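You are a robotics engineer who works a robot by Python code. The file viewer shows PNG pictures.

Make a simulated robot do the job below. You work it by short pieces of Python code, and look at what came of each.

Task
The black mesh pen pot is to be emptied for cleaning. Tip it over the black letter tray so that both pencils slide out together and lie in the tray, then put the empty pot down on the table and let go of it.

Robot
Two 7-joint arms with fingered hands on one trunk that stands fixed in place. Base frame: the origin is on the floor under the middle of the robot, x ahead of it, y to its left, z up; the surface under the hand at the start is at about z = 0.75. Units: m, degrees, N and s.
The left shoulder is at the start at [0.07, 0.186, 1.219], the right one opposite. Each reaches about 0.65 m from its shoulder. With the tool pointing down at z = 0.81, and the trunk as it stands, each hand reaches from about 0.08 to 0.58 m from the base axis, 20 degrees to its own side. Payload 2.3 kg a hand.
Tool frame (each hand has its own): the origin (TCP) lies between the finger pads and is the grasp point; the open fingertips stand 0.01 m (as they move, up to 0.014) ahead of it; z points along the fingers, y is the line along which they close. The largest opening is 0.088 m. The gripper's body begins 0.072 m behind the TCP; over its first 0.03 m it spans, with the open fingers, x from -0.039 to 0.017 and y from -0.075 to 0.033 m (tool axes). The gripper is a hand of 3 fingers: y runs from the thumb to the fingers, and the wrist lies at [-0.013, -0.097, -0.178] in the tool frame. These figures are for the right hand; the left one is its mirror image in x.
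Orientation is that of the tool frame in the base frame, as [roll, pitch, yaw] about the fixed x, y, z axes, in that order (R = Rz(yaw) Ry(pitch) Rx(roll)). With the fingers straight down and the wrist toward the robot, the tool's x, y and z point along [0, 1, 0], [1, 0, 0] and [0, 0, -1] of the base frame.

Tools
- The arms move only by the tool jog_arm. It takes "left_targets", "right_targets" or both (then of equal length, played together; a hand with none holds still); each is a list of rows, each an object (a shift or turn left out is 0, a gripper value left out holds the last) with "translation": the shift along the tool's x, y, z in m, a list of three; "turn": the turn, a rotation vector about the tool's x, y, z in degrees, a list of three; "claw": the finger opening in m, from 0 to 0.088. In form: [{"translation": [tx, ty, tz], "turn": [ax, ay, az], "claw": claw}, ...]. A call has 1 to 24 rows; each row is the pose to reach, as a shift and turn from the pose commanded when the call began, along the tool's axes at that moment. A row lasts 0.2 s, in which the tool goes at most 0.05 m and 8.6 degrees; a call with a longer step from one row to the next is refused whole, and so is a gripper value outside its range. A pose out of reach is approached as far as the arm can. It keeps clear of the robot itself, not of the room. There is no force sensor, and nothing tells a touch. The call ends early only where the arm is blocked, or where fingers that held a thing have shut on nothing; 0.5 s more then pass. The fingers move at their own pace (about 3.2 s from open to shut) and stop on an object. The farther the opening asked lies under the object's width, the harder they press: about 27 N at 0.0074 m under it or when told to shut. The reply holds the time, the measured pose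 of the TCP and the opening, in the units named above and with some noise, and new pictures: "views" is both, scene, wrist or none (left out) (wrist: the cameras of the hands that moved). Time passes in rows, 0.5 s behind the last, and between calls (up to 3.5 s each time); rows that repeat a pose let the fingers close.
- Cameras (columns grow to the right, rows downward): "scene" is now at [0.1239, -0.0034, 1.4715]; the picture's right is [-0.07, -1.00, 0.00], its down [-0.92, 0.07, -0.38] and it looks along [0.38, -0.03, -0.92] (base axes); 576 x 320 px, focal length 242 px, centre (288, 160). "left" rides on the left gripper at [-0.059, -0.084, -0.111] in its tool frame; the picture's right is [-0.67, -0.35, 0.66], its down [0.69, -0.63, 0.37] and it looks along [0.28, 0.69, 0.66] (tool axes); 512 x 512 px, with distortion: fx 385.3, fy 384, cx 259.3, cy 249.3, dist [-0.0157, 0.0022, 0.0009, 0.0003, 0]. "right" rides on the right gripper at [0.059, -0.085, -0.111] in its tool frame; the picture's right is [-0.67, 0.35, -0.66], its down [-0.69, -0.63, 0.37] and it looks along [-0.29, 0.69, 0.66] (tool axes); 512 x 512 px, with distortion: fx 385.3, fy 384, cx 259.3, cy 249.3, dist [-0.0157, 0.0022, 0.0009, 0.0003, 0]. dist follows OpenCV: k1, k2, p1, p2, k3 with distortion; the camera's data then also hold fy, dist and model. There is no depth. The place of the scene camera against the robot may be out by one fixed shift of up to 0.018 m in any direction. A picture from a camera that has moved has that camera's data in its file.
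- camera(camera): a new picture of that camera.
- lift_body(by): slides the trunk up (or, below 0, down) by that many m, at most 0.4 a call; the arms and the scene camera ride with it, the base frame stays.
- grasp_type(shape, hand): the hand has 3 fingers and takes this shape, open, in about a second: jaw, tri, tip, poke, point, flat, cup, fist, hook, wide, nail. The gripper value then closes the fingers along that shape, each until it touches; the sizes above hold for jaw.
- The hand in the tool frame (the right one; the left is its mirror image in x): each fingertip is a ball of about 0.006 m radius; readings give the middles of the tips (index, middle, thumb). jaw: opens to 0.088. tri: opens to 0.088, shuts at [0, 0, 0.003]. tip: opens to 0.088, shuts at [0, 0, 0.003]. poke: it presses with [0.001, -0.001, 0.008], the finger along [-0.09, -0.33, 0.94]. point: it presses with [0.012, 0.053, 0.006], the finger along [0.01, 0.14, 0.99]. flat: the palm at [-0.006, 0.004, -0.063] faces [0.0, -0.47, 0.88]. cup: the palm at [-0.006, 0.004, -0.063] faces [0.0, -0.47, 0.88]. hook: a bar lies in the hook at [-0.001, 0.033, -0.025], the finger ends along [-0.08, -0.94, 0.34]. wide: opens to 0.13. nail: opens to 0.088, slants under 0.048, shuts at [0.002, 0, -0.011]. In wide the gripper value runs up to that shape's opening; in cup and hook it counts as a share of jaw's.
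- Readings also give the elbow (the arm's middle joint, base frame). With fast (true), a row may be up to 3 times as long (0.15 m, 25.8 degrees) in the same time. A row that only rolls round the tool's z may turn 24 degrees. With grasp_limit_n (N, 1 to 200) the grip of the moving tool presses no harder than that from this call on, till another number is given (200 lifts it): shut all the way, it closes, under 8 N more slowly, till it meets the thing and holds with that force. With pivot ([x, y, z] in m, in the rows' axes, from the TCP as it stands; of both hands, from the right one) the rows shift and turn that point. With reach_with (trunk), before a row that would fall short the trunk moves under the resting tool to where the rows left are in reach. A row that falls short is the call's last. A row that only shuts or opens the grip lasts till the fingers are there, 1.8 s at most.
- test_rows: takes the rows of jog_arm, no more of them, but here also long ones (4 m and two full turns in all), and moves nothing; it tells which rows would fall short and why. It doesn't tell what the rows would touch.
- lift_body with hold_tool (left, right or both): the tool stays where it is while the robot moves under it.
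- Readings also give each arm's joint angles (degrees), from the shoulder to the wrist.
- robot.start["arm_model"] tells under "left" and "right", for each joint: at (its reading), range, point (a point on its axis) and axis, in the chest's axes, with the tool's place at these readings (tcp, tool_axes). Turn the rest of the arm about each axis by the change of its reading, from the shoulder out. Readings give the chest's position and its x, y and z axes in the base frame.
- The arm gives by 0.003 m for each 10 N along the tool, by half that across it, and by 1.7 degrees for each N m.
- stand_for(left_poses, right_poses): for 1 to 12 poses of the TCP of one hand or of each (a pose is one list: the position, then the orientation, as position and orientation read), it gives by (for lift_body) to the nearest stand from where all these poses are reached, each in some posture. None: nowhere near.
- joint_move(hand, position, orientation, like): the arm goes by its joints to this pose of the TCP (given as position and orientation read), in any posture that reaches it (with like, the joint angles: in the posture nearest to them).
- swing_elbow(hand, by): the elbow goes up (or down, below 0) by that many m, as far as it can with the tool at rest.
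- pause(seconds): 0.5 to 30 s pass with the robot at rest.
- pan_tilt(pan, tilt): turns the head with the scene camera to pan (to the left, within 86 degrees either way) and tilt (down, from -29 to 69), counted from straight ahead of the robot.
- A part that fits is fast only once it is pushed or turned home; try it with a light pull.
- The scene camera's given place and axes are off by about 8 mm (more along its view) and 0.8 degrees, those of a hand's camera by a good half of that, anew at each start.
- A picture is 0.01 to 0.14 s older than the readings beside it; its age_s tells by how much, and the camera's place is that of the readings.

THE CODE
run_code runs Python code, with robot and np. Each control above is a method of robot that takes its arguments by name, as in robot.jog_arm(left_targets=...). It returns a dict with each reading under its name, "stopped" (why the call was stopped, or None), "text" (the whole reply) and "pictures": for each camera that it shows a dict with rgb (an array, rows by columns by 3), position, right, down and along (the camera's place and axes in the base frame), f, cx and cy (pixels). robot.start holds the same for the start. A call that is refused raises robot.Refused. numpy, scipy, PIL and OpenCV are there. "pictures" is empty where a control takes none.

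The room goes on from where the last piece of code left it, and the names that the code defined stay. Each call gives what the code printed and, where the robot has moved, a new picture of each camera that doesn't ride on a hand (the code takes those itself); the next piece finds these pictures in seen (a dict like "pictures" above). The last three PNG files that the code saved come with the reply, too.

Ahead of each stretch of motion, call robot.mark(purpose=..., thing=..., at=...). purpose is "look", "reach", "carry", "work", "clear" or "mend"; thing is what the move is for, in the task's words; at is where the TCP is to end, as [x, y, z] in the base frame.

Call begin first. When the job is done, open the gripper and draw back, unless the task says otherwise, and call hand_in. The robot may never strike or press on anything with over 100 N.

Request:
begin()

```text
The code runs in /workdir/runs/start0.
clock: 0.0
left_position: [0.4008, 0.2179, 1.1896]
left_orientation: [-179.9, 0.1, 90.1]
left_gripper_width: 0.0877
left_shape: jaw
left_fingertips: [[-0.005, 0.0489, 0.0011], [0.0088, 0.0496, 0.0036], [0.0001, -0.0512, 0.0013]]
left_joint angles: [167.0, 48.9, 32.6, 114.6, -75.0, -58.1, 48.6]
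left_elbow: [0.1247, 0.3497, 1.3689]
right_position: [0.4275, -0.1517, 1.1835]
right_orientation: [-179.9, 0.0, 90.0]
right_gripper_width: 0.0875
right_shape: jaw
right_fingertips: [[0.005, 0.05, 0.0011], [-0.0094, 0.0506, 0.0035], [-0.0002, -0.0501, 0.0007]]
right_joint angles: [169.0, 9.7, 13.0, 108.7, -34.7, -29.0, 32.9]
right_elbow: [0.1356, -0.2174, 1.4369]
trunk travel left (down, up): [-0.777, 0.063]
chest position: [0.0043, 0.0009, 1.2196]
chest axes: [[1.0, -0.0002, -0.0037], [0.0002, 1.0, -0.001], [0.0037, 0.001, 1.0]]
head pan, tilt: [-4.1, 67.4]
at 0 s; pictures: scene
```

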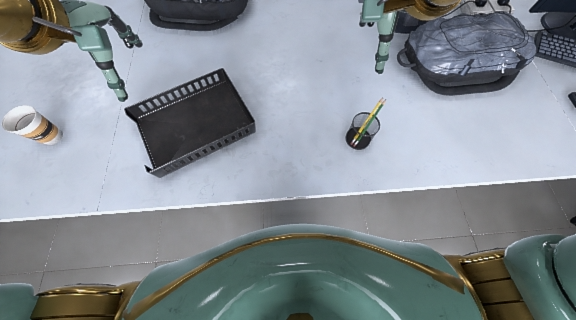

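```python
import json, cv2
from PIL import Image
print(robot.start.keys())
print(json.dumps(robot.start['arm_model'],default=lambda o: np.array(o).tolist()))
P={}
for c in ['scene','left','right']:
    r=robot.camera(camera=c)
    P[c]=r['pictures'][c]
    print({k:v for k,v in P[c].items() if k!='rgb'})
Image.fromarray(P['scene']['rgb']).resize((1728,960),Image.LANCZOS).save('s.png')
Image.fromarray(P['left']['rgb']).save('l.png')
Image.fromarray(P['right']['rgb']).save('r.png')
```

```text
dict_keys(['stopped', 'text', 'clock', 'left_position', 'left_orientation', 'left_gripper_width', 'left_shape', 'left_fingertips', 'left_joint angles', 'left_elbow', 'right_position', 'right_orientation', 'right_gripper_width', 'right_shape', 'right_fingertips', 'right_joint angles', 'right_elbow', 'trunk travel left (down, up)', 'chest position', 'chest axes', 'head pan, tilt', 'pictures', 'arm_model'])
{"left": {"at": [166.96, 48.87, 32.6, 114.63, -74.95, -58.14, 48.6], "range": [[-66.0, 170.0], [-23.0, 147.0], [-147.0, 147.0], [2.0, 144.0], [-164.0, 164.0], [-115.0, 115.0], [-172.0, 172.0]], "point": [[0.0655, 0.131, 0.0001], [0.0655, 0.1847, 0.0001], [0.0755, 0.2364, 0.0442], [0.1199, 0.3488, 0.1518], [0.1836, 0.3181, 0.162], [0.2938, 0.2268, 0.1508], [0.3273, 0.2268, 0.1071]], "axis": [[0.0, -1.0, -0.001], [-0.975, -0.0002, 0.222], [-0.146, -0.7526, -0.642], [0.3845, 0.5548, -0.7378], [-0.7677, 0.636, 0.0782], [-0.5948, -0.662, -0.456], [-0.6076, -0.001, 0.7942]], "slides": [false, false, false, false, false, false, false], "tcp": [0.392, 0.2143, -0.0263], "tool_axes": [[-0.0014, 1.0, 0.0002], [1.0, 0.0014, 0.0073], [0.0073, 0.0002, -1.0]]}, "right": {"at": [168.99, 9.69, 12.96, 108.69, -34.74, -28.99, 32.87], "range": [[-66.0, 170.0], [-23.0, 147.0], [-147.0, 147.0], [2.0, 144.0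], [-164.0, 164.0], [-115.0, 115.0], [-172.0, 172.0]], "point": [[0.0655, -0.1334, -0.0002], [0.0655, -0.1872, -0.0002], [0.0782, -0.1988, 0.0662], [0.1299, -0.2208, 0.2179], [0.1988, -0.205, 0.2077], [0.3215, -0.1671, 0.1434], [0.3549, -0.1671, 0.0997]], "axis": [[0.0, -1.0, -0.001], [0.9823, 0.0002, -0.1873], [0.1846, -0.1692, 0.9681], [-0.1896, 0.9604, 0.204], [0.8544, 0.2638, -0.4478], [0.4315, -0.8402, 0.3284], [0.6069, 0.0011, -0.7948]], "slides": [false, false, false, false, false, false, false], "tcp": [0.4195, -0.1542, -0.0338], "tool_axes": [[-0.0002, 1.0, 0.0012], [1.0, 0.0002, 0.0064], [0.0064, 0.0012, -1.0]]}}
{'position': array([ 0.1239, -0.0034,  1.4715]), 'right': array([-0.072 , -0.9974,  0.0013]), 'down': array([-0.9223,  0.0661, -0.3807]), 'along': array([ 0.3797, -0.0286, -0.9247]), 'f': 242.1, 'cx': 288.0, 'cy': 160.0, 'age_s': 0.037}
{'position': array([0.3169, 0.1578, 1.3007]), 'right': array([-0.3461, -0.6721, -0.6546]), 'down': array([-0.6304,  0.6834, -0.3684]), 'along': array([ 0.6949,  0.2852, -0.6601]), 'f': 385.3, 'cx': 259.3, 'cy': 249.3, 'fy': 384.0, 'dist': array([-0.0157,  0.0022,  0.0009,  0.0003,  0.    ]), 'model': 'radial', 'age_s': 0.026}
{'position': array([ 0.3432, -0.0946,  1.2938]), 'right': array([ 0.3495, -0.6688,  0.6561]), 'down': array([-0.6298, -0.6862, -0.364 ]), 'along': array([ 0.6938, -0.286 , -0.661 ]), 'f': 385.3, 'cx': 259.3, 'cy': 249.3, 'fy': 384.0, 'dist': array([-0.0157,  0.0022,  0.0009,  0.0003,  0.    ]), 'model': 'radial', 'age_s': 0.05}
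at 0 s; pictures: s.png, l.png, r.png
```

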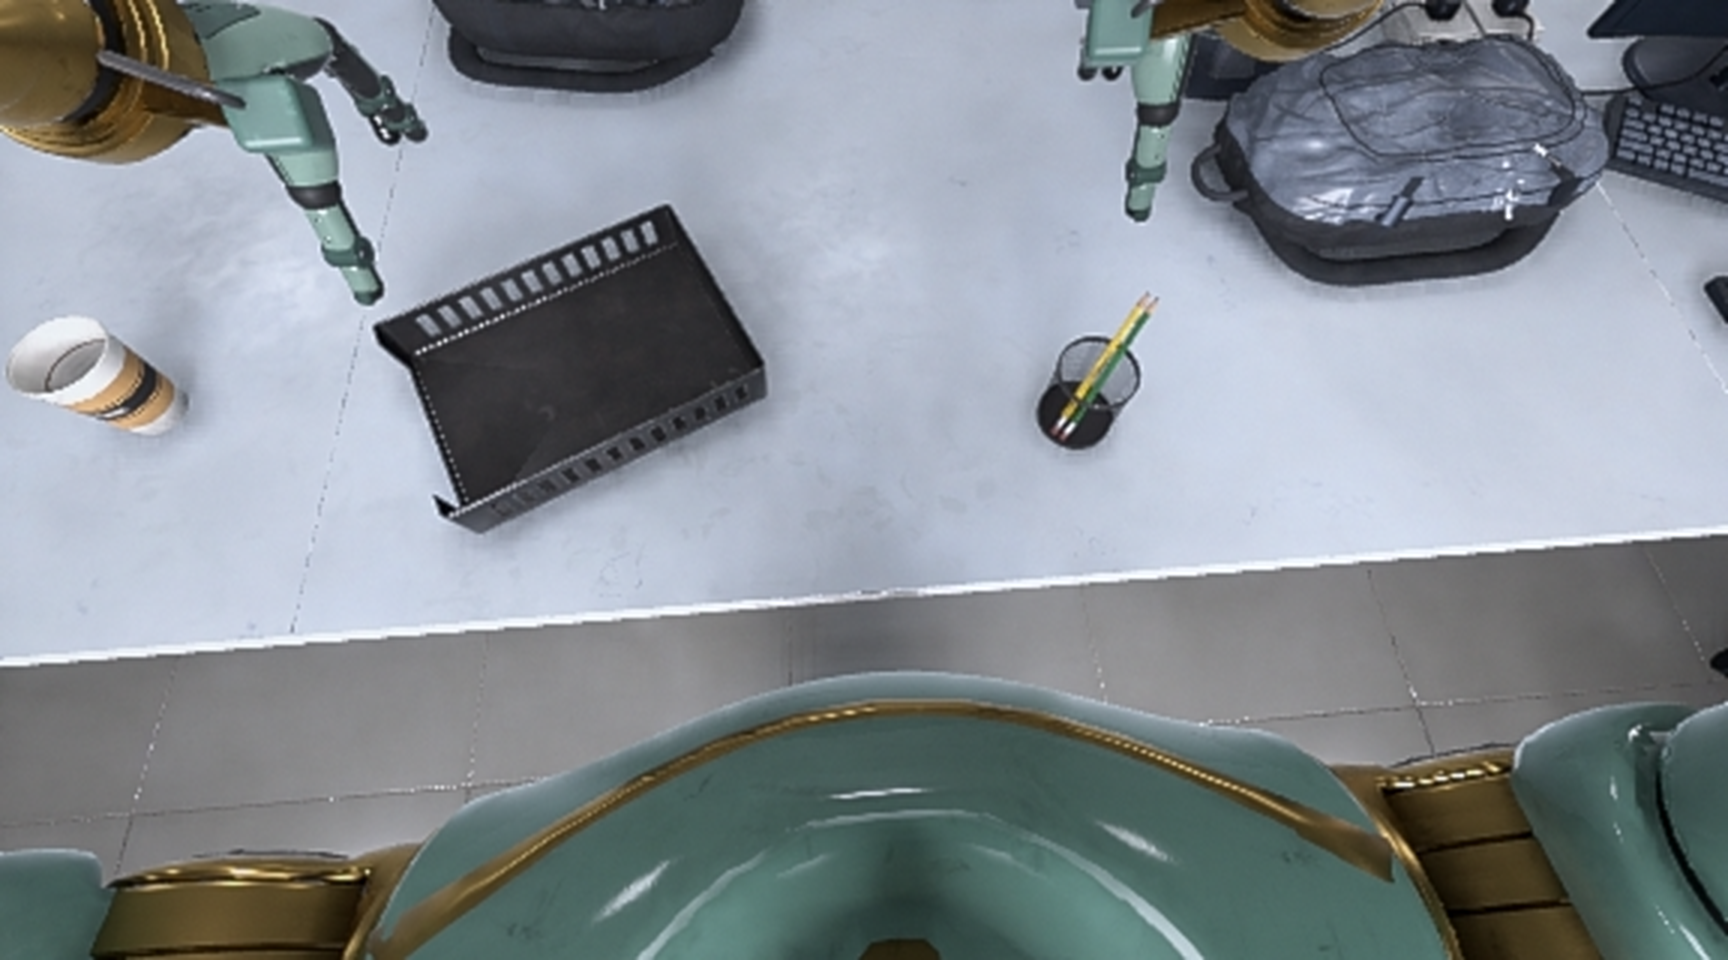

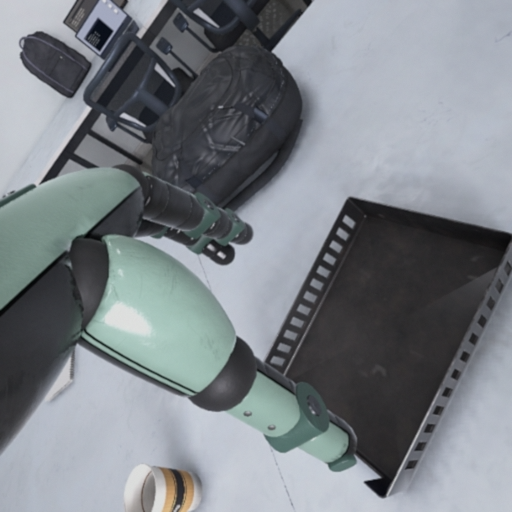

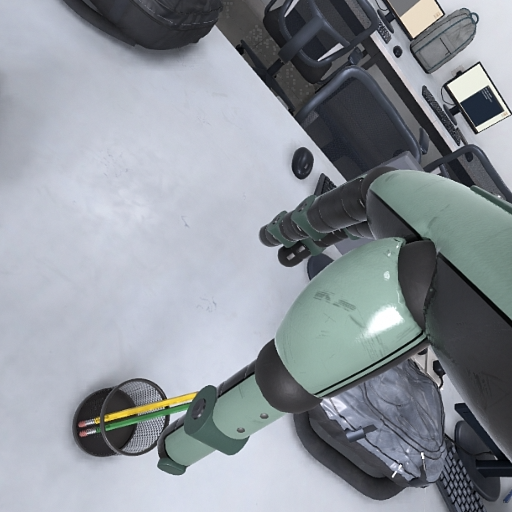

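```python
def crop(p,x0,y0,x1,y1,s,fn):
    im=Image.fromarray(p['rgb'][y0:y1,x0:x1]).resize(((x1-x0)*s,(y1-y0)*s),Image.BICUBIC); im.save(fn)
crop(P['scene'],330,85,400,160,12,'a.png')
crop(P['right'],60,360,220,480,7,'b.png')
crop(P['scene'],115,60,265,185,8,'c.png')
```

```text
at 0 s; pictures: a.png, b.png, c.png
```

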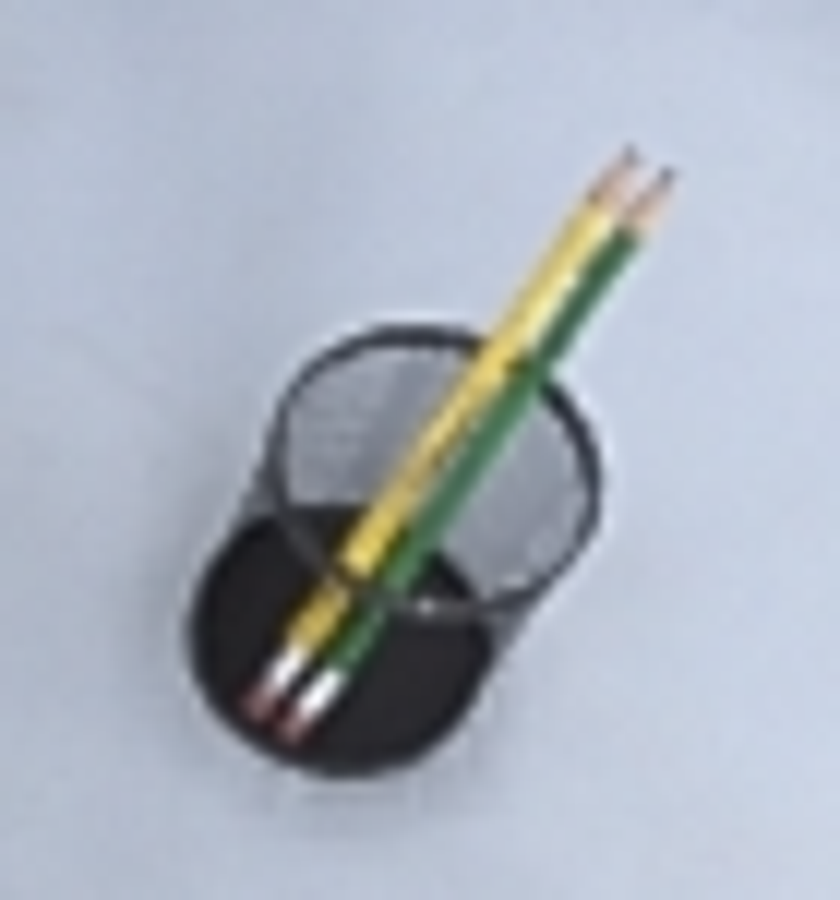

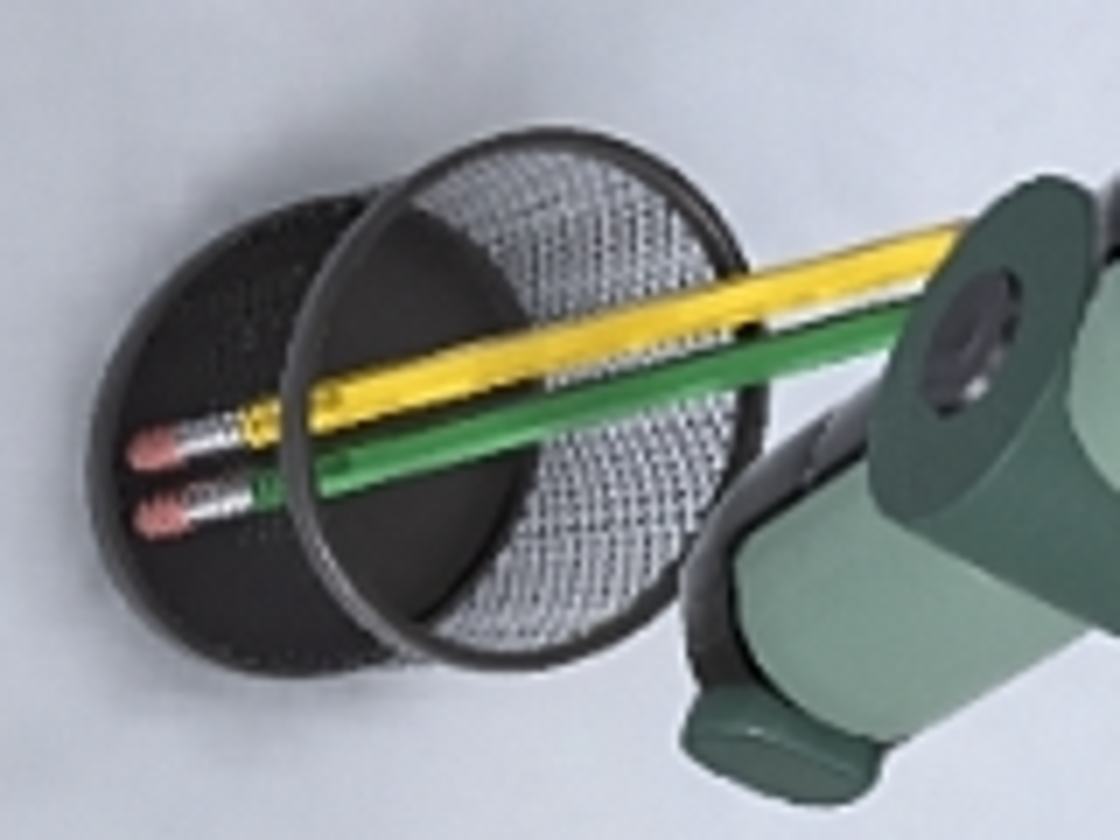

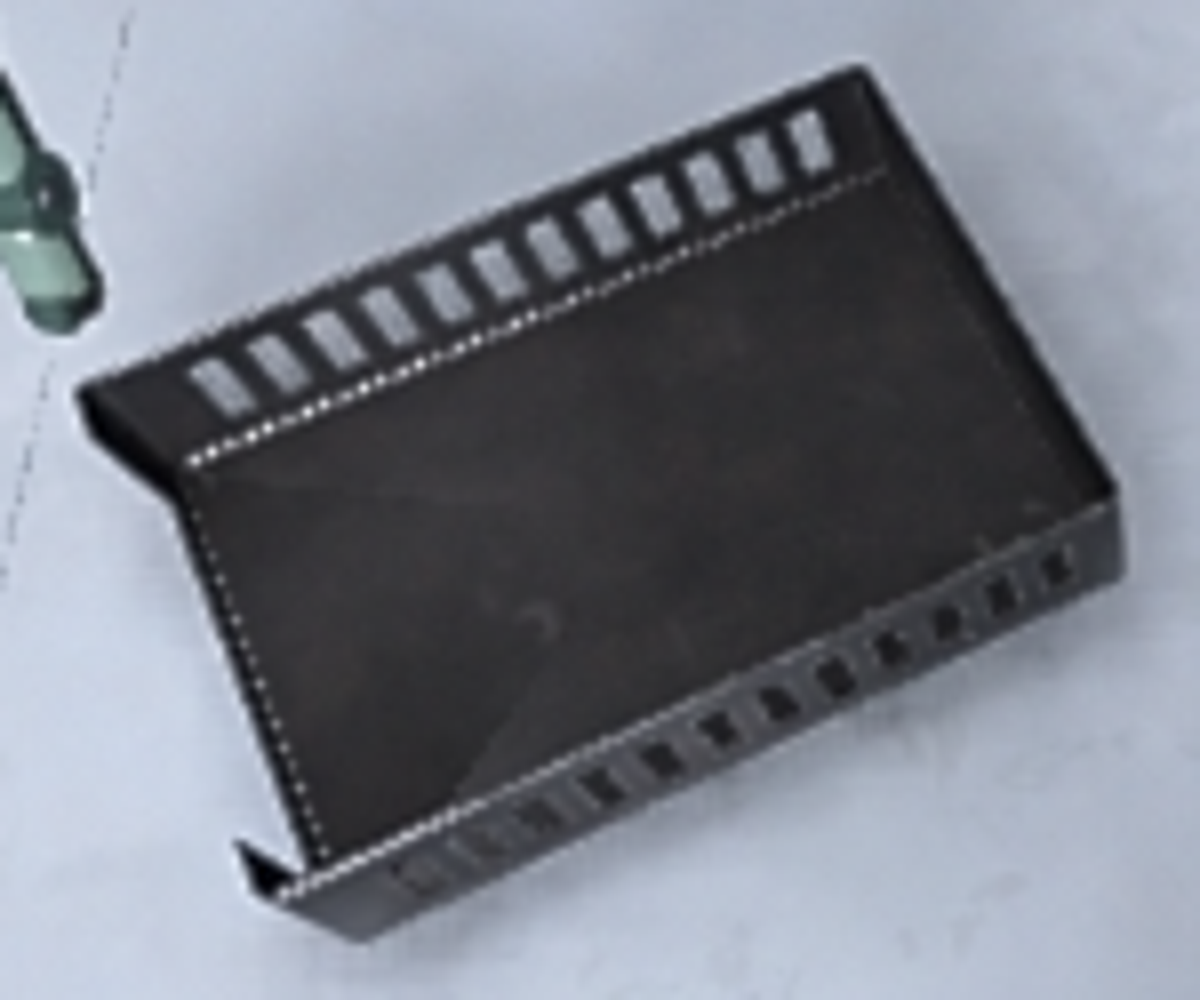

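```python
from scipy.spatial.transform import Rotation as Rot, Slerp
from scipy.optimize import least_squares
np.set_printoptions(precision=4,suppress=True)
def ray(p,u,v):
    if 'dist' in p:
        K=np.array([[p['f'],0,p['cx']],[0,p['fy'],p['cy']],[0,0,1]])
        x,y=cv2.undistortPoints(np.array([[[u,v]]],float),K,np.array(p['dist']))[0,0]
    else:
        x,y=(u-p['cx'])/p['f'],(v-p['cy'])/p['f']
    d=p['right']*x+p['down']*y+p['along']
    return np.array(p['position']),d/np.linalg.norm(d)
def proj(p,X):
    X=np.atleast_2d(X)-p['position']
    c=np.stack([X@p['right'],X@p['down'],X@p['along']],1)
    K=np.array([[p['f'],0,p['cx']],[0,p.get('fy',p['f']),p['cy']],[0,0,1]])
    return cv2.projectPoints(c,np.zeros(3),np.zeros(3),K,np.array(p.get('dist',np.zeros(5))))[0][:,0]
def onz(p,u,v,z):
    o,d=ray(p,u,v); return o+d*(z-o[2])/d[2]
def tri(*obs):
    A=np.zeros((3,3));b=np.zeros(3);R=[]
    for p,u,v in obs:
        o,d=ray(p,u,v);M=np.eye(3)-np.outer(d,d);A+=M;b+=M@o;R.append((M,o))
    X=np.linalg.solve(A,b);return X,[round(float(np.linalg.norm(M@(X-o))),4) for M,o in R]
S,L,R_=P['scene'],P['left'],P['right']
a=lambda x,y:(330+x/12-.5,85+y/12-.5)
b=lambda x,y:(60+x/7-.5,360+y/7-.5)
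c=lambda x,y:(115+x/8-.5,60+y/8-.5)
print('eraserY',tri((S,*a(258,708)),(R_,*b(150,450))))
print('eraserG',tri((S,*a(290,727)),(R_,*b(158,515))))
rimS=[a(*q) for q in [(410,335),(330,358),(283,420),(280,490),(320,562),(430,610),(520,597),(585,540),(594,480),(565,405)]]
rimR=[b(*q) for q in [(545,138),(440,172),(350,255),(298,370),(292,470),(325,560),(410,640),(510,660),(620,622),(690,555),(757,420),(735,250),(660,172)]]
botS=[a(*q) for q in [(190,630),(205,700),(260,755),(340,778),(420,755),(480,690),(215,555),(320,503),(450,565)]]
botR=[b(*q) for q in [(88,460),(105,550),(170,635),(290,678),(110,360),(180,255),(290,200)]]
def fitc(obs,z=None):
    def res(q):
        zz=q[3] if z is None else z
        return [np.linalg.norm(onz(p,*uv,zz)[:2]-q[:2])-q[2] for p,l in obs for uv in l]
    r=least_squares(res,[.45,-.25,.04,.8]);return r.x,np.std(r.fun)
print('rim',fitc([(S,rimS),(R_,rimR)]))
print('bot',fitc([(S,botS),(R_,botR)]))
for z in [.75,.76]: print(z,fitc([(S,botS)],z),fitc([(R_,botR)],z))
for z in [.83,.84,.85,.86]: print(z,fitc([(S,rimS)],z),fitc([(R_,rimR)],z))
print('tray far right top',tri((S,*c(862,66)),(L,349,197)))
print('tray near left top',tri((S,*c(268,900)),(L,385,496)))
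for n,q in dict(fr=(862,66),nr=(1115,490),nl=(268,900),fl=(78,390)).items(): print(n,onz(S,*c(*q),.82))
for n,q in dict(fr=(890,168),nr=(1122,578),nl=(358,942),fl=(185,462)).items(): print(n,onz(S,*c(*q),.75))
for u,v in [(0,220),(288,198),(575,177)]: print('edge',onz(S,u,v,.75))
for u,v in [(398,57),(440,93),(500,90),(150,22),(210,30)]: print('bag',onz(S,u,v,.75))
crop(L,250,180,512,512,3,'a.png')
```

```text
eraserY (array([ 0.4554, -0.2299,  0.7697]), [0.0021, 0.0021])
eraserG (array([ 0.4475, -0.2365,  0.7731]), [0.0019, 0.0019])
rim (array([ 0.4732, -0.2531,  0.0385,  0.8597]), np.float64(0.0022817419512894013))
bot (array([ 0.4746, -0.2547,  0.0413,  0.7699]), np.float64(0.001801879893052033))
0.75 (array([ 0.4839, -0.2636,  0.042 ,  0.8   ]), np.float64(0.0011126934969657718)) (array([ 0.4795, -0.2571,  0.0415,  0.8   ]), np.float64(0.000347321096366377))
0.76 (array([ 0.4789, -0.26  ,  0.0414,  0.8   ]), np.float64(0.0010972715496762012)) (array([ 0.477 , -0.2541,  0.0408,  0.8   ]), np.float64(0.000340934169265418))
0.83 (array([ 0.4899, -0.2687,  0.0406,  0.8   ]), np.float64(0.00042342081992958894)) (array([ 0.4826, -0.261 ,  0.0408,  0.8   ]), np.float64(0.0007334744786539052))
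0.84 (array([ 0.4842, -0.2646,  0.0399,  0.8   ]), np.float64(0.00041682033958893074)) (array([ 0.4796, -0.2574,  0.0399,  0.8   ]), np.float64(0.000717660022648603))
0.85 (array([ 0.4785, -0.2604,  0.0393,  0.8   ]), np.float64(0.0004102198590589964)) (array([ 0.4766, -0.2538,  0.039 ,  0.8   ]), np.float64(0.0007018455659478221))
0.86 (array([ 0.4728, -0.2563,  0.0387,  0.8   ]), np.float64(0.0004036193786346438)) (array([ 0.4736, -0.2502,  0.0381,  0.8   ]), np.float64(0.0006860311097212512))
tray far right top (array([0.764 , 0.1808, 0.8101]), [0.0026, 0.0026])
tray near left top (array([0.396 , 0.3926, 0.7894]), [0.0023, 0.0023])
fr [0.7509 0.1779 0.82  ]
nr [0.531 0.073 0.82 ]
nl [0.383  0.3771 0.82  ]
fl [0.6067 0.4842 0.82  ]
fr [0.7562 0.1825 0.75  ]
nr [0.5313 0.0791 0.75  ]
nl [0.3907 0.3803 0.75  ]
fl [0.6176 0.4835 0.75  ]
edge [0.2913 0.8267 0.75  ]
edge [ 0.2961 -0.0168  0.75  ]
edge [ 0.2983 -0.9197  0.75  ]
bag [ 0.8238 -0.4861  0.75  ]
bag [ 0.6437 -0.5967  0.75  ]
bag [ 0.6413 -0.8203  0.75  ]
bag [1.0878 0.5081 0.75  ]
bag [1.023  0.2541 0.75  ]
at 0 s; pictures: a.png
```

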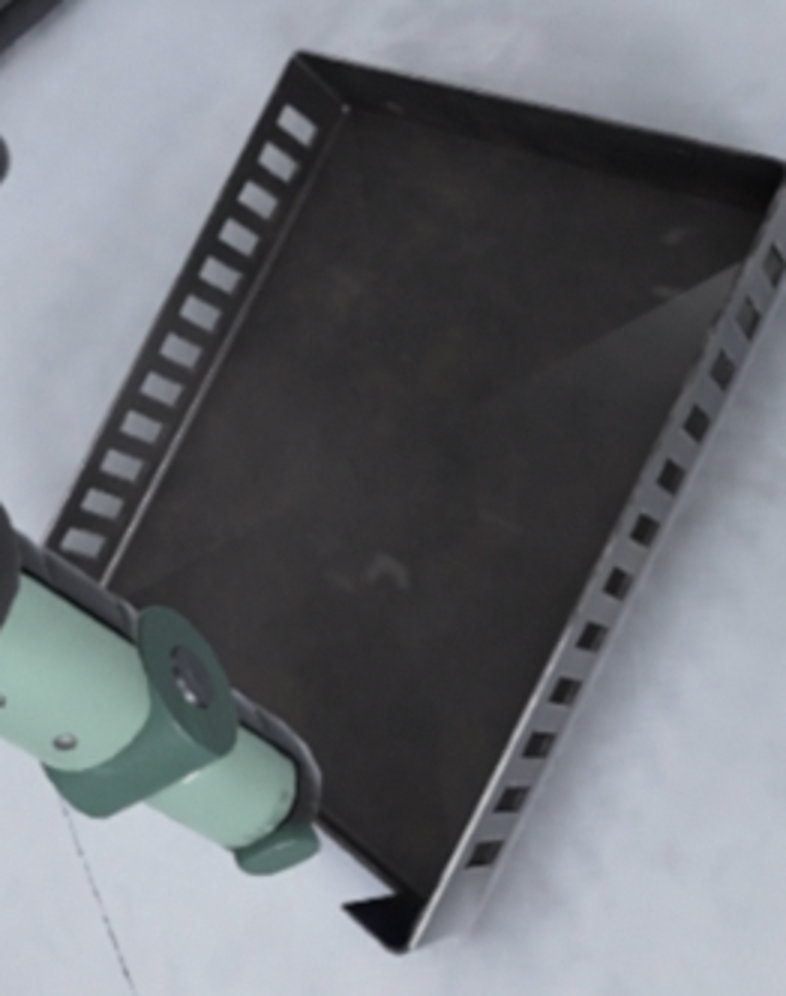

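```python
AM=robot.start['arm_model']
CH=np.array(robot.start['chest position']); CA=np.array(robot.start['chest axes']).T
def fk(hand,q,dz=0,pts=False):
    m=AM[hand];Rm=np.eye(3);t=np.zeros(3);J=[]
    for i in range(7):
        p=np.array(m['point'][i]);ax=np.array(m['axis'][i]);ax/=np.linalg.norm(ax)
        J.append(Rm@p+t)
        Ri=Rot.from_rotvec(ax*np.radians(q[i]-m['at'][i])).as_matrix()
        t=t+Rm@(p-Ri@p);Rm=Rm@Ri
    X=CA@(Rm@np.array(m['tcp'])+t)+CH+[0,0,dz];Rt=CA@Rm@np.array(m['tool_axes']).T
    if pts: return X,Rt,np.array(J)@CA.T+CH+[0,0,dz]
    return X,Rt
def ik(hand,X,Rt,dz,q0=None,n=8,marg=2):
    rg=np.array(AM[hand]['range']);lo,hi=rg[:,0]+marg,rg[:,1]-marg;best=None
    rs=np.random.RandomState(0)
    for k in range(n):
        s=np.clip(q0,lo+.01,hi-.01) if (q0 is not None and k==0) else rs.uniform(lo,hi)
        def res(q):
            x,r=fk(hand,q,dz)
            return np.r_[x-X,0.2*Rot.from_matrix(r@Rt.T).as_rotvec(),1e-6*(q-s)]
        r=least_squares(res,s,bounds=(lo,hi),max_nfev=60)
        e=np.linalg.norm(r.fun[:6])
        if best is None or e<best[0]-1e-4: best=(e,r.x)
        if e<3e-4: break
    return best
for h in ['left','right']:
    x,r,J=fk(h,AM[h]['at'],pts=True);print(x,J)
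# pencil tips
for e,tp in [((258,708),(632,150)),((290,727),(672,170))]:
    E=onz(S,*a(*e),0.757);print('E',E)
    for z in [.88,.89,.9,.91]:
        T=onz(S,*a(*tp),z);d=T-E;Q=E+d*(0.843-0.757)/d[2]
        print(z,T,np.linalg.norm(d),np.linalg.norm(Q[:2]-[.484,-.2645]),np.degrees(np.arctan2(d[1],d[0])))
def graspR(hand,az,phi):
    az,phi=np.radians([az,phi])
    z=np.array([np.cos(az)*np.cos(phi),np.sin(az)*np.cos(phi),-np.sin(phi)])
    y=np.array([-np.sin(az),np.cos(az),0])*(1 if hand=='left' else -1)
    return np.stack([np.cross(y,z),y,z],1)
eul=lambda Rm:Rot.from_matrix(Rm).as_euler('xyz',degrees=True)
G=np.array([.48,-.257,.805])
for phi in [10,20,30]:
  for az in [-60,-75,-90,-105]:
    Rg=graspR('left',az,phi)
    r=robot.stand_for(left_poses=[list(G)+list(eul(Rg))])
    print(phi,az,r['text'][:200].replace('\n',' | '))
```

```text
[0.3962 0.2151 1.1916] [[0.0698 0.1319 1.2193]
 [0.0698 0.1856 1.2193]
 [0.08   0.2373 1.2633]
 [0.1248 0.3498 1.3706]
 [0.1886 0.3191 1.3806]
 [0.2987 0.2278 1.3691]
 [0.332  0.2277 1.3253]]
[ 0.4236 -0.1534  1.1844] [[ 0.0698 -0.1325  1.2193]
 [ 0.0698 -0.1863  1.2193]
 [ 0.0827 -0.1978  1.2857]
 [ 0.135  -0.2197  1.4372]
 [ 0.2038 -0.2039  1.4268]
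 [ 0.3263 -0.1661  1.362 ]
 [ 0.3595 -0.1662  1.3182]]
E [ 0.461  -0.2361  0.757 ]
0.88 [ 0.5481 -0.3143  0.88  ] 0.16979456484896566 0.04610868997232672 -41.91441139616167
0.89 [ 0.5409 -0.3091  0.89  ] 0.1714582499955377 0.03426713375588103 -42.37963690824535
0.9 [ 0.5337 -0.3038  0.9   ] 0.17413724926343302 0.024118505136366743 -42.927637256570804
0.91 [ 0.5266 -0.2986  0.91  ] 0.17778567017832939 0.01537950190149064 -43.58252765810287
E [ 0.4546 -0.2439  0.757 ]
0.88 [ 0.5415 -0.3228  0.88  ] 0.17003206437938137 0.046686529927517754 -42.27598853260843
0.89 [ 0.5344 -0.3174  0.89  ] 0.17166957006525813 0.03492861480524143 -42.673548625372796
0.9 [ 0.5274 -0.312   0.9   ] 0.17432152289526925 0.024929692473726017 -43.14170131627202
0.91 [ 0.5203 -0.3066  0.91  ] 0.177942572453924 0.016483036317441826 -43.70099750517083
10 -60 by: None
10 -75 by: -0.3
10 -90 by: -0.4
10 -105 by: None
20 -60 by: None
20 -75 by: -0.3
20 -90 by: -0.3
20 -105 by: None
30 -60 by: None
30 -75 by: None
30 -90 by: None
30 -105 by: None
at 0 s; pictures: scene
```

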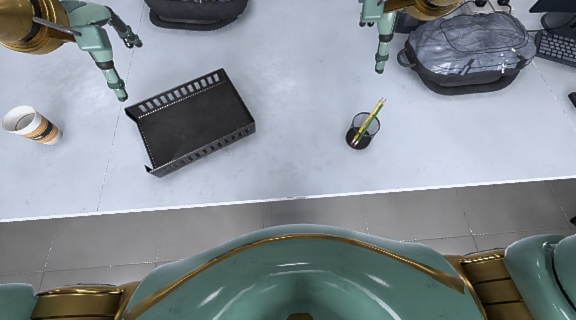

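```python
import time
t0=time.time()
O=np.array([.531,.079,.75]);U=np.array([-.42,.907,0]);U/=np.linalg.norm(U);V=np.array([U[1],-U[0],0])
uv=lambda X:np.array([(X-O)@U,(X-O)@V,X[2]-.75])
print('LEFT grasp')
q=np.array([80,-20,0,40,0,0,0.])
for dz in [-.2,-.25,-.3]:
  for phi in [10,20]:
    for az in [-70,-80,-90]:
      e,q=ik('left',G,graspR('left',az,phi),dz,q,n=2)
      print(dz,phi,az,round(e,4),q.round(0),fk('left',q,dz,True)[2][3].round(3))
print('RIGHT pour')
def pourR(hand,az,phi,paz,th):
    n=np.array([-np.sin(np.radians(paz)),np.cos(np.radians(paz)),0])
    return Rot.from_rotvec(n*np.radians(th)).as_matrix()@graspR(hand,az,phi)
for u,v in [(.08,.07),(.11,.07),(.14,.07),(.14,.04)]:
  X=O+u*U+v*V+[0,0,.135]
  for paz in [100,115,130]:
    o=[]
    for d in [20,35,50,65]:
      r=robot.stand_for(right_poses=[list(X)+list(eul(pourR('right',paz-d,10,paz,130)))])
      o.append(r.get('by'))
    print(u,v,X.round(3),paz,o)
print(time.time()-t0)
```

```text
LEFT grasp
-0.2 10 -70 0.0231 [ 54. -21.  90.  44. -38.  34.   6.] [0.236 0.082 0.899]
-0.2 10 -80 0.0158 [ 56. -21.  90.  38. -49.  21.  18.] [0.24  0.082 0.905]
-0.2 10 -90 0.0171 [ 58. -21.  90.  31. -91.  11.  60.] [0.245 0.082 0.912]
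-0.2 20 -70 0.0208 [ 58. -21.  90.  48. -18.  37. -15.] [0.244 0.082 0.911]
-0.2 20 -80 0.012 [ 60. -21.  90.  41. -18.  23. -16.] [0.248 0.082 0.917]
-0.2 20 -90 0.0117 [ 62. -21.  90.  34. -18.   7. -16.] [0.251 0.082 0.923]
-0.25 10 -70 0.0115 [ 61. -21.  90.  50. -25.  39.  -2.] [0.25  0.082 0.87 ]
-0.25 10 -80 0.0016 [ 63. -21.  90.  43. -31.  24.   4.] [0.253 0.082 0.876]
-0.25 10 -90 0.0016 [ 65. -21.  90.  34. -68.   8.  42.] [0.256 0.082 0.883]
-0.25 20 -70 0.0118 [ 66. -21.  90.  53.  -7.  43. -20.] [0.258 0.082 0.887]
-0.25 20 -80 0.0007 [ 68. -21.  90.  47.  -2.  28. -25.] [0.26  0.082 0.892]
-0.25 20 -90 0.0 [ 73. -21.  82.  39.   7.  10. -25.] [0.266 0.084 0.906]
-0.3 10 -70 0.0043 [ 70. -21.  90.  56. -13.  44.  -8.] [0.262 0.082 0.848]
-0.3 10 -80 0.0 [ 74. -18.  85.  54. -11.  30.  -2.] [0.272 0.093 0.861]
-0.3 10 -90 0.0 [ 75. -16.  86.  47. -17.  12.   2.] [0.275 0.099 0.862]
-0.3 20 -70 0.007 [ 76. -21.  90.  58.   5.  48. -23.] [0.269 0.082 0.869]
-0.3 20 -80 0.0 [ 78. -19.  88.  55.  11.  34. -28.] [0.275 0.09  0.876]
-0.3 20 -90 0.0 [ 83. -17.  80.  49.  23.  16. -32.] [0.28  0.096 0.89 ]
RIGHT pour
0.08 0.07 [0.561 0.181 0.885] 100 [None, None, None, None]
0.08 0.07 [0.561 0.181 0.885] 115 [None, None, None, None]
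0.08 0.07 [0.561 0.181 0.885] 130 [None, None, -0.3, -0.3]
0.11 0.07 [0.548 0.208 0.885] 100 [None, None, None, None]
0.11 0.07 [0.548 0.208 0.885] 115 [None, None, None, None]
0.11 0.07 [0.548 0.208 0.885] 130 [None, None, None, None]
0.14 0.07 [0.536 0.235 0.885] 100 [None, None, None, None]
0.14 0.07 [0.536 0.235 0.885] 115 [None, None, None, None]
0.14 0.07 [0.536 0.235 0.885] 130 [None, None, None, None]
0.14 0.04 [0.508 0.223 0.885] 100 [None, None, None, None]
0.14 0.04 [0.508 0.223 0.885] 115 [None, None, None, None]
0.14 0.04 [0.508 0.223 0.885] 130 [None, None, -0.3, -0.3]
6.180718660354614
at 0 s; pictures: scene
```

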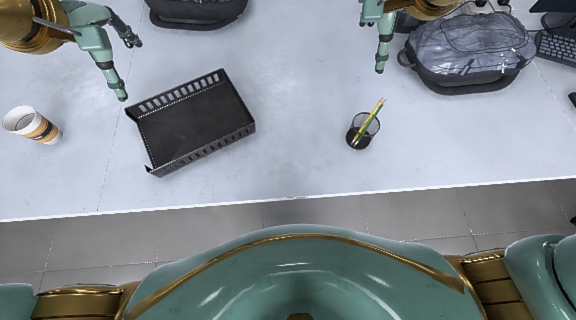

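```python
C=O+U*.168+V*.124
H,RP=0.092,0.04
HG=0.052; DEEP=0.007
def potframe(phi):
    # pot axis and pot centre (at grasp height) in the tool frame
    Rg=graspR('left',0,phi); return Rg.T@[0,0,1.], Rg.T@[-DEEP,0,0]
def pour_pose(lip,paz,delta,phi,th):
    Rt=pourR('left',paz+delta,phi,paz,th); at,ct=potframe(phi)
    p=np.array([np.cos(np.radians(paz)),np.sin(np.radians(paz)),0]);t=np.radians(th)
    d=p*np.cos(t)-np.array([0,0,1])*np.sin(t)
    cen=lip-(Rt@at)*(H-HG)-d*RP
    return cen-Rt@ct,Rt
corn=[O,O+U*.336,O+U*.336+V*.248,O+V*.248]
wall=np.array([corn[i]+(corn[(i+1)%4]-corn[i])*s+[0,0,z] for i in range(4) for s in np.linspace(0,1,40) for z in [.03,.07]])
SPH=dict(cam=([-.062,-.092,-.122],.03),wrist=([.013,-.097,-.178],.055),w2=([.013,-.063,-.134],.048),body=([.011,-.035,-.095],.04),th=([0,-.045,-.05],.018),tht=([0,-.047,0],.01))
def clear(X,Rt):
    o={}
    for k,(p,r) in SPH.items():
        w=X+Rt@p;o[k]=min(np.linalg.norm(wall-w,axis=1).min(),w[2]-.755)-r
    k=min(o,key=o.get);return k,round(o[k],3)
for paz in [-75,-90,-100]:
  p=np.array([np.cos(np.radians(paz)),np.sin(np.radians(paz)),0])
  for delta in [15,25,35,45]:
    q=np.array([85,20,88,55,0,40,-100.])
    for s,h,th in [(0,.075,128),(-.1,.06,135)]:
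      X,Rt=pour_pose(C-V*.01+p*s+[0,0,h],paz,delta,12,th)
      e,q=ik('left',X,Rt,-.3,q,n=3)
      J=fk('left',q,-.3,True)[2]
      print(paz,delta,s,X.round(3),round(e,4),q.round(0),'el',J[3].round(2),'wr',J[5].round(2),clear(X,Rt))
r=robot.test_rows(right_targets=[dict(translation=[-.28,-.1,.05],turn=[0,0,25])]);print(r)
```

```text
-75 15 0 [0.563 0.291 0.876] 0.0 [ 120.   18.   45.   67.   60.   74. -134.] el [0.27 0.24 1.02] wr [0.46 0.15 0.98] ('cam', np.float64(0.037))
-75 15 -0.1 [0.538 0.381 0.862] 0.0 [ 124.   33.   37.   79.   48.   70. -133.] el [0.25 0.3  1.02] wr [0.44 0.23 0.95] ('cam', np.float64(0.007))
-75 25 0 [0.564 0.291 0.876] 0.0 [ 124.   23.   40.   81.   48.   71. -120.] el [0.26 0.26 1.03] wr [0.43 0.16 0.95] ('cam', np.float64(0.025))
-75 25 -0.1 [0.54  0.381 0.862] 0.0 [ 128.   37.   31.   90.   35.   67. -120.] el [0.23 0.31 1.02] wr [0.41 0.24 0.93] ('cam', np.float64(-0.006))
-75 35 0 [0.565 0.29  0.877] 0.0 [ 118.   34.   50.   91.   27.   76. -117.] el [0.25 0.3  1.  ] wr [0.41 0.17 0.93] ('cam', np.float64(0.013))
-75 35 -0.1 [0.541 0.381 0.863] 0.0 [ 122.   50.   41.   97.   15.   69. -120.] el [0.21 0.35 0.99] wr [0.39 0.26 0.91] ('cam', np.float64(-0.015))
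-75 45 0 [0.566 0.29  0.877] 0.0 [ 110.   43.   59.   98.    8.   77. -116.] el [0.24 0.33 0.97] wr [0.39 0.19 0.91] ('cam', np.float64(0.003))
-75 45 -0.1 [0.542 0.381 0.863] 0.0 [ 114.   59.   49.  101.   -3.   66. -118.] el [0.2  0.37 0.96] wr [0.37 0.28 0.89] ('cam', np.float64(-0.013))
-90 15 0 [0.566 0.29  0.876] 0.0 [ 128.   27.   40.   83.   54.   61. -133.] el [0.25 0.28 1.03] wr [0.43 0.18 0.98] ('cam', np.float64(0.044))
-90 15 -0.1 [0.566 0.384 0.862] 0.0 [ 127.   38.   33.   80.   41.   52. -136.] el [0.23 0.32 1.02] wr [0.43 0.26 0.95] ('cam', np.float64(0.007))
-90 25 0 [0.567 0.29  0.876] 0.0 [ 126.   37.   45.   93.   35.   61. -125.] el [0.24 0.31 1.02] wr [0.4  0.2  0.95] ('cam', np.float64(0.032))
-90 25 -0.1 [0.567 0.384 0.862] 0.0 [ 125.   48.   38.   88.   22.   50. -129.] el [0.21 0.35 1.  ] wr [0.4  0.28 0.93] ('cam', np.float64(-0.008))
-90 35 0 [0.568 0.29  0.877] 0.0 [ 115.   49.   58.  100.   15.   62. -126.] el [0.23 0.34 0.98] wr [0.39 0.22 0.93] ('cam', np.float64(0.02))
-90 35 -0.1 [0.568 0.383 0.863] 0.0 [ 115.   60.   52.   92.    4.   46. -127.] el [0.19 0.37 0.96] wr [0.39 0.3  0.91] ('cam', np.float64(-0.024))
-90 45 0 [0.569 0.289 0.877] 0.0 [ 106.   56.   66.  103.   -2.   58. -121.] el [0.21 0.36 0.95] wr [0.38 0.24 0.91] ('cam', np.float64(0.008))
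-90 45 -0.1 [0.569 0.383 0.863] 0.0 [ 104.   67.   64.   92.  -16.   39. -118.] el [0.18 0.39 0.93] wr [0.38 0.33 0.89] ('cam', np.float64(-0.018))
-100 15 0 [0.568 0.29  0.876] 0.0 [ 133.   32.   35.   89.   49.   50. -134.] el [0.23 0.3  1.04] wr [0.41 0.21 0.98] ('cam', np.float64(0.047))
-100 15 -0.1 [0.584 0.382 0.862] 0.0 [ 127.   40.   30.   78.   38.   38. -137.] el [0.23 0.32 1.01] wr [0.43 0.29 0.95] ('cam', np.float64(0.009))
-100 25 0 [0.569 0.289 0.876] 0.0 [ 121.   48.   55.   97.   28.   54. -136.] el [0.22 0.34 0.99] wr [0.39 0.23 0.95] ('cam', np.float64(0.034))
-100 25 -0.1 [0.585 0.382 0.862] 0.0 [ 117.   55.   52.   83.   19.   37. -140.] el [0.21 0.36 0.97] wr [0.41 0.31 0.93] ('cam', np.float64(-0.005))
-100 35 0 [0.57  0.289 0.877] 0.0 [ 114.   56.   60.  101.   12.   48. -129.] el [0.21 0.36 0.97] wr [0.38 0.25 0.93] ('cam', np.float64(0.02))
-100 35 -0.1 [0.586 0.381 0.863] 0.0 [ 109.   62.   60.   85.   -2.   29. -129.] el [0.19 0.38 0.95] wr [0.39 0.33 0.91] ('cam', np.float64(-0.013))
-100 45 0 [0.57  0.288 0.877] 0.0 [ 106.   62.   67.  102.   -8.   41. -119.] el [0.19 0.38 0.94] wr [0.37 0.27 0.91] ('cam', np.float64(0.006))
-100 45 -0.1 [0.587 0.38  0.863] 0.0 [ 100.   66.   68.   82.  -34.   22. -101.] el [0.18 0.39 0.93] wr [0.39 0.36 0.89] ('cam', np.float64(-0.005))
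{'stopped': None, 'text': 'every row is in reach\nright fingertips at the last pose, as now bent (base frame): [[0.373, -0.449, 1.131], [0.368, -0.462, 1.13], [0.282, -0.412, 1.132]]', 'every row is in reach': '', 'right fingertips at the last pose, as now bent (base frame)': [[0.373, -0.449, 1.131], [0.368, -0.462, 1.13], [0.282, -0.412, 1.132]], 'pictures': {}}
at 0 s; pictures: scene
```

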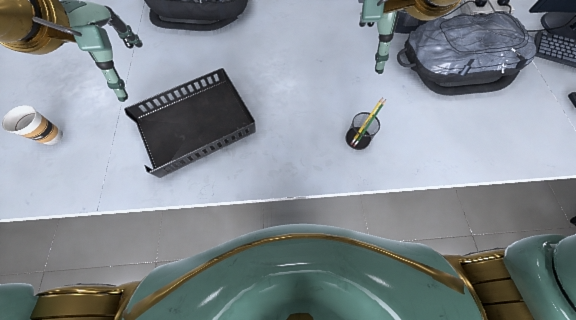

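```python
Rof=lambda e:Rot.from_euler('xyz',e,degrees=True).as_matrix()
CMD={h:(np.array(robot.start[h+'_position']),Rof(robot.start[h+'_orientation'])) for h in ['left','right']}
def rows(hand,poses,claw=None):
    X0,R0=CMD[hand];out=[]
    for i,(X,Rt) in enumerate(poses):
        d=dict(translation=(R0.T@(X-X0)).tolist(),turn=Rot.from_matrix(R0.T@Rt).as_rotvec(degrees=True).tolist())
        if claw is not None:
            cl=claw[i] if hasattr(claw,'__len__') else claw
            if cl is not None: d['claw']=float(cl)
        out.append(d)
    return out
def steps(hand,poses):
    pp=[CMD[hand]]+list(poses)
    return np.array([[np.linalg.norm(b_[0]-a_[0]),np.degrees(Rot.from_matrix(a_[1].T@b_[1]).magnitude())] for a_,b_ in zip(pp,pp[1:])])
ease=lambda s:s*s*(3-2*s)
def line(A,B,n):
    rv=Rot.from_matrix(B[1]@A[1].T).as_rotvec()
    return [(A[0]+(B[0]-A[0])*ease(s),Rot.from_rotvec(rv*ease(s)).as_matrix()@A[1]) for s in np.arange(1,n+1)/n]
def go(hand,poses,claw=None,**kw):
    r=robot.jog_arm(**{hand+'_targets':rows(hand,poses,claw)},**kw)
    CMD[hand]=poses[-1] if not r['stopped'] else (np.array(r[hand+'_position']),Rof(r[hand+'_orientation']))
    print('stopped',r['stopped']);return r
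Rz=lambda d:Rot.from_euler('z',d,degrees=True).as_matrix()
AZ,PHI=-85,12
Rg=graspR('left',AZ,PHI);ap=np.array([np.cos(np.radians(AZ)),np.sin(np.radians(AZ)),0])
G=np.array([.48,-.257,.75+HG])+ap*DEEP
DZ=-.31
print(ik('left',G,Rg,DZ,np.array([75,-16,86,50,-10,20,0.])), robot.stand_for(left_poses=[list(G)+list(eul(Rg))])['text'])
PRE=G-ap*.10+[-.005,0,.03]
e,qpre=ik('left',PRE,Rg,DZ,np.array([80,0,86,70,-10,20,0.]));print(e,qpre,fk('left',qpre,DZ,True)[2])
pr=line(CMD['right'],(np.array([.34,-.46,1.21]),Rz(-30)@CMD['right'][1]),10)
print(steps('right',pr).max(0));t=robot.test_rows(right_targets=rows('right',pr));print(t['text'])
if 'every row is in reach' in t['text']:
    robot.mark(purpose='clear',thing='the way to the black mesh pen pot',at=pr[-1][0].tolist())
    r=go('right',pr)
    robot.mark(purpose='reach',thing='black mesh pen pot',at=G.tolist())
    r=robot.grasp_type(shape='wide',hand='left')
    r=robot.joint_move(hand='left',position=(PRE-[0,0,DZ]).tolist(),orientation=eul(Rg).tolist(),like=qpre.tolist())
    CMD['left']=(PRE-[0,0,DZ],Rg)
    print(r['text'])
    print(robot.test_rows(left_targets=rows('left',line(CMD['left'],(G-[0,0,DZ],Rg),8)))['text'])
```

```text
(np.float64(6.724694400865042e-07), array([ 78.2686, -18.8864,  83.0762,  49.2489,  -4.5376,  21.6517,
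        -5.5444])) by: None
1.952150051499075e-08 [87.848  10.2431 79.6776 90.5252 -1.1297 32.7811 -2.3914] [[ 0.0698  0.1319  0.9093]
 [ 0.0698  0.1856  0.9093]
 [ 0.1373  0.1978  0.9068]
 [ 0.2987  0.204   0.8966]
 [ 0.3321  0.1423  0.8832]
 [ 0.355   0.0031  0.8566]
 [ 0.3918 -0.0369  0.8475]]
[0.0476 4.44  ]
every row is in reach
right fingertips at the last pose, as now bent (base frame): [[0.384, -0.482, 1.207], [0.378, -0.494, 1.206], [0.296, -0.436, 1.208]]
stopped None
clock: 6.3
left_position: [0.4702, -0.1658, 1.1412]
left_orientation: [179.7, 78.1, 94.8]
left_gripper_width: 0.1293
left_shape: wide
left_fingertips: [[-0.0055, 0.0701, -0.012], [0.0089, 0.0709, -0.0111], [0.0006, -0.0713, -0.013]]
left_joint angles: [88.4, 11.0, 79.3, 92.1, -1.7, 33.7, -1.6]
left_elbow: [0.2986, 0.2051, 1.2083]
right_position: [0.3417, -0.4629, 1.2099]
right_orientation: [-179.8, 0.0, 59.8]
right_gripper_width: 0.0877
right_shape: jaw
right_fingertips: [[0.005, 0.05, 0.0011], [-0.0094, 0.0506, 0.0035], [-0.0002, -0.0501, 0.0007]]
right_joint angles: [159.2, 87.2, 63.7, 91.7, -105.9, -100.4, 26.1]
right_elbow: [0.0932, -0.4127, 1.2442]
trunk travel left (down, up): [-0.777, 0.063]
chest position: [0.0054, -0.0042, 1.219]
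chest axes: [[1.0, 0.0, -0.0042], [0.0, 1.0, 0.0032], [0.0042, -0.0032, 1.0]]
head pan, tilt: [-4.1, 67.4]
every row is in reach
left fingertips at the last pose, as now bent (base frame): [[0.549, -0.247, 1.119], [0.55, -0.245, 1.105], [0.409, -0.258, 1.115]]
at 6 s; pictures: scene
```

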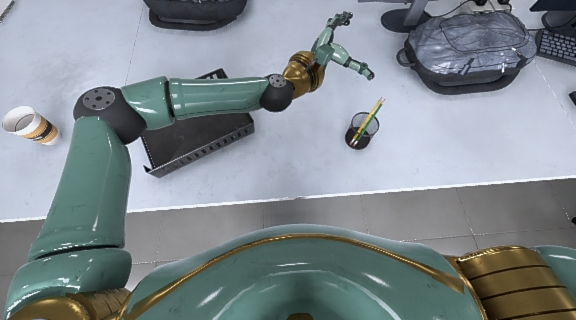

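```python
for dz in [-.31,-.33]:
  for az in [-85,-92]:
    for ex in [.005,.012,.02]:
      print(dz,az,ex,robot.test_rows(left_targets=rows('left',line(CMD['left'],(G+ap*ex-[0,0,dz],graspR('left',az,PHI)),8)))['text'].split('\n')[0][:150])
robot.mark(purpose='reach',thing='black mesh pen pot',at=G.tolist())
r=robot.lift_body(by=DZ);print(r['text'])
CMD['left']=(PRE.copy(),Rg);CMD['right']=(CMD['right'][0]+[0,0,DZ],CMD['right'][1])
def pics(cs=('scene','left','right')):
    return {c_:robot.camera(camera=c_)['pictures'][c_] for c_ in cs}
P2=pics()
Image.fromarray(P2['scene']['rgb']).resize((1728,960),Image.LANCZOS).save('s.png')
Image.fromarray(P2['left']['rgb']).resize((1024,1024),Image.LANCZOS).save('l.png')
```

```text
-0.31 -85 0.005 every row is in reach
-0.31 -85 0.012 every row is in reach
-0.31 -85 0.02 left hand would fall short: row 8 (row 8: joint 2 at its end (1 is at the shoulder); short by 0.008 m and 0.0 degrees; no clear posture reaches the la
-0.31 -92 0.005 every row is in reach
-0.31 -92 0.012 every row is in reach
-0.31 -92 0.02 left hand would fall short: row 7, 8 (row 7: joint 2 at its end (1 is at the shoulder); short by 0.004 m and 0.0 degrees; no clear posture reaches the
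-0.33 -85 0.005 every row is in reach
-0.33 -85 0.012 every row is in reach
-0.33 -85 0.02 left hand would fall short: row 8 (row 8: joint 2 at its end (1 is at the shoulder); short by 0.005 m and 0.0 degrees; no clear posture reaches the la
-0.33 -92 0.005 every row is in reach
-0.33 -92 0.012 every row is in reach
-0.33 -92 0.02 left hand would fall short: row 8 (row 8: joint 2 at its end (1 is at the shoulder); short by 0.007 m and 0.0 degrees; no clear posture reaches the la
clock: 11.1
left_position: [0.4685, -0.1655, 0.8328]
left_orientation: [179.7, 78.1, 94.7]
left_gripper_width: 0.1293
left_shape: wide
left_fingertips: [[-0.0055, 0.0701, -0.012], [0.0089, 0.0709, -0.0111], [0.0006, -0.0713, -0.013]]
left_joint angles: [88.1, 10.7, 79.3, 91.8, -2.0, 33.6, -1.5]
left_elbow: [0.2998, 0.2066, 0.8984]
right_position: [0.3409, -0.4626, 0.8989]
right_orientation: [-179.8, 0.0, 59.8]
right_gripper_width: 0.0877
right_shape: jaw
right_fingertips: [[0.005, 0.05, 0.0011], [-0.0094, 0.0506, 0.0035], [-0.0002, -0.0501, 0.0007]]
right_joint angles: [154.0, 87.6, 68.7, 92.0, -106.3, -100.3, 26.1]
right_elbow: [0.0917, -0.4137, 0.9334]
trunk travel left (down, up): [-0.467, 0.373]
chest position: [0.0045, -0.0019, 0.9107]
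chest axes: [[1.0, 0.0, -0.0041], [0.0, 1.0, 0.0032], [0.0041, -0.0032, 1.0]]
head pan, tilt: [-4.1, 67.4]
at 11 s; pictures: scene, s.png, l.png
```

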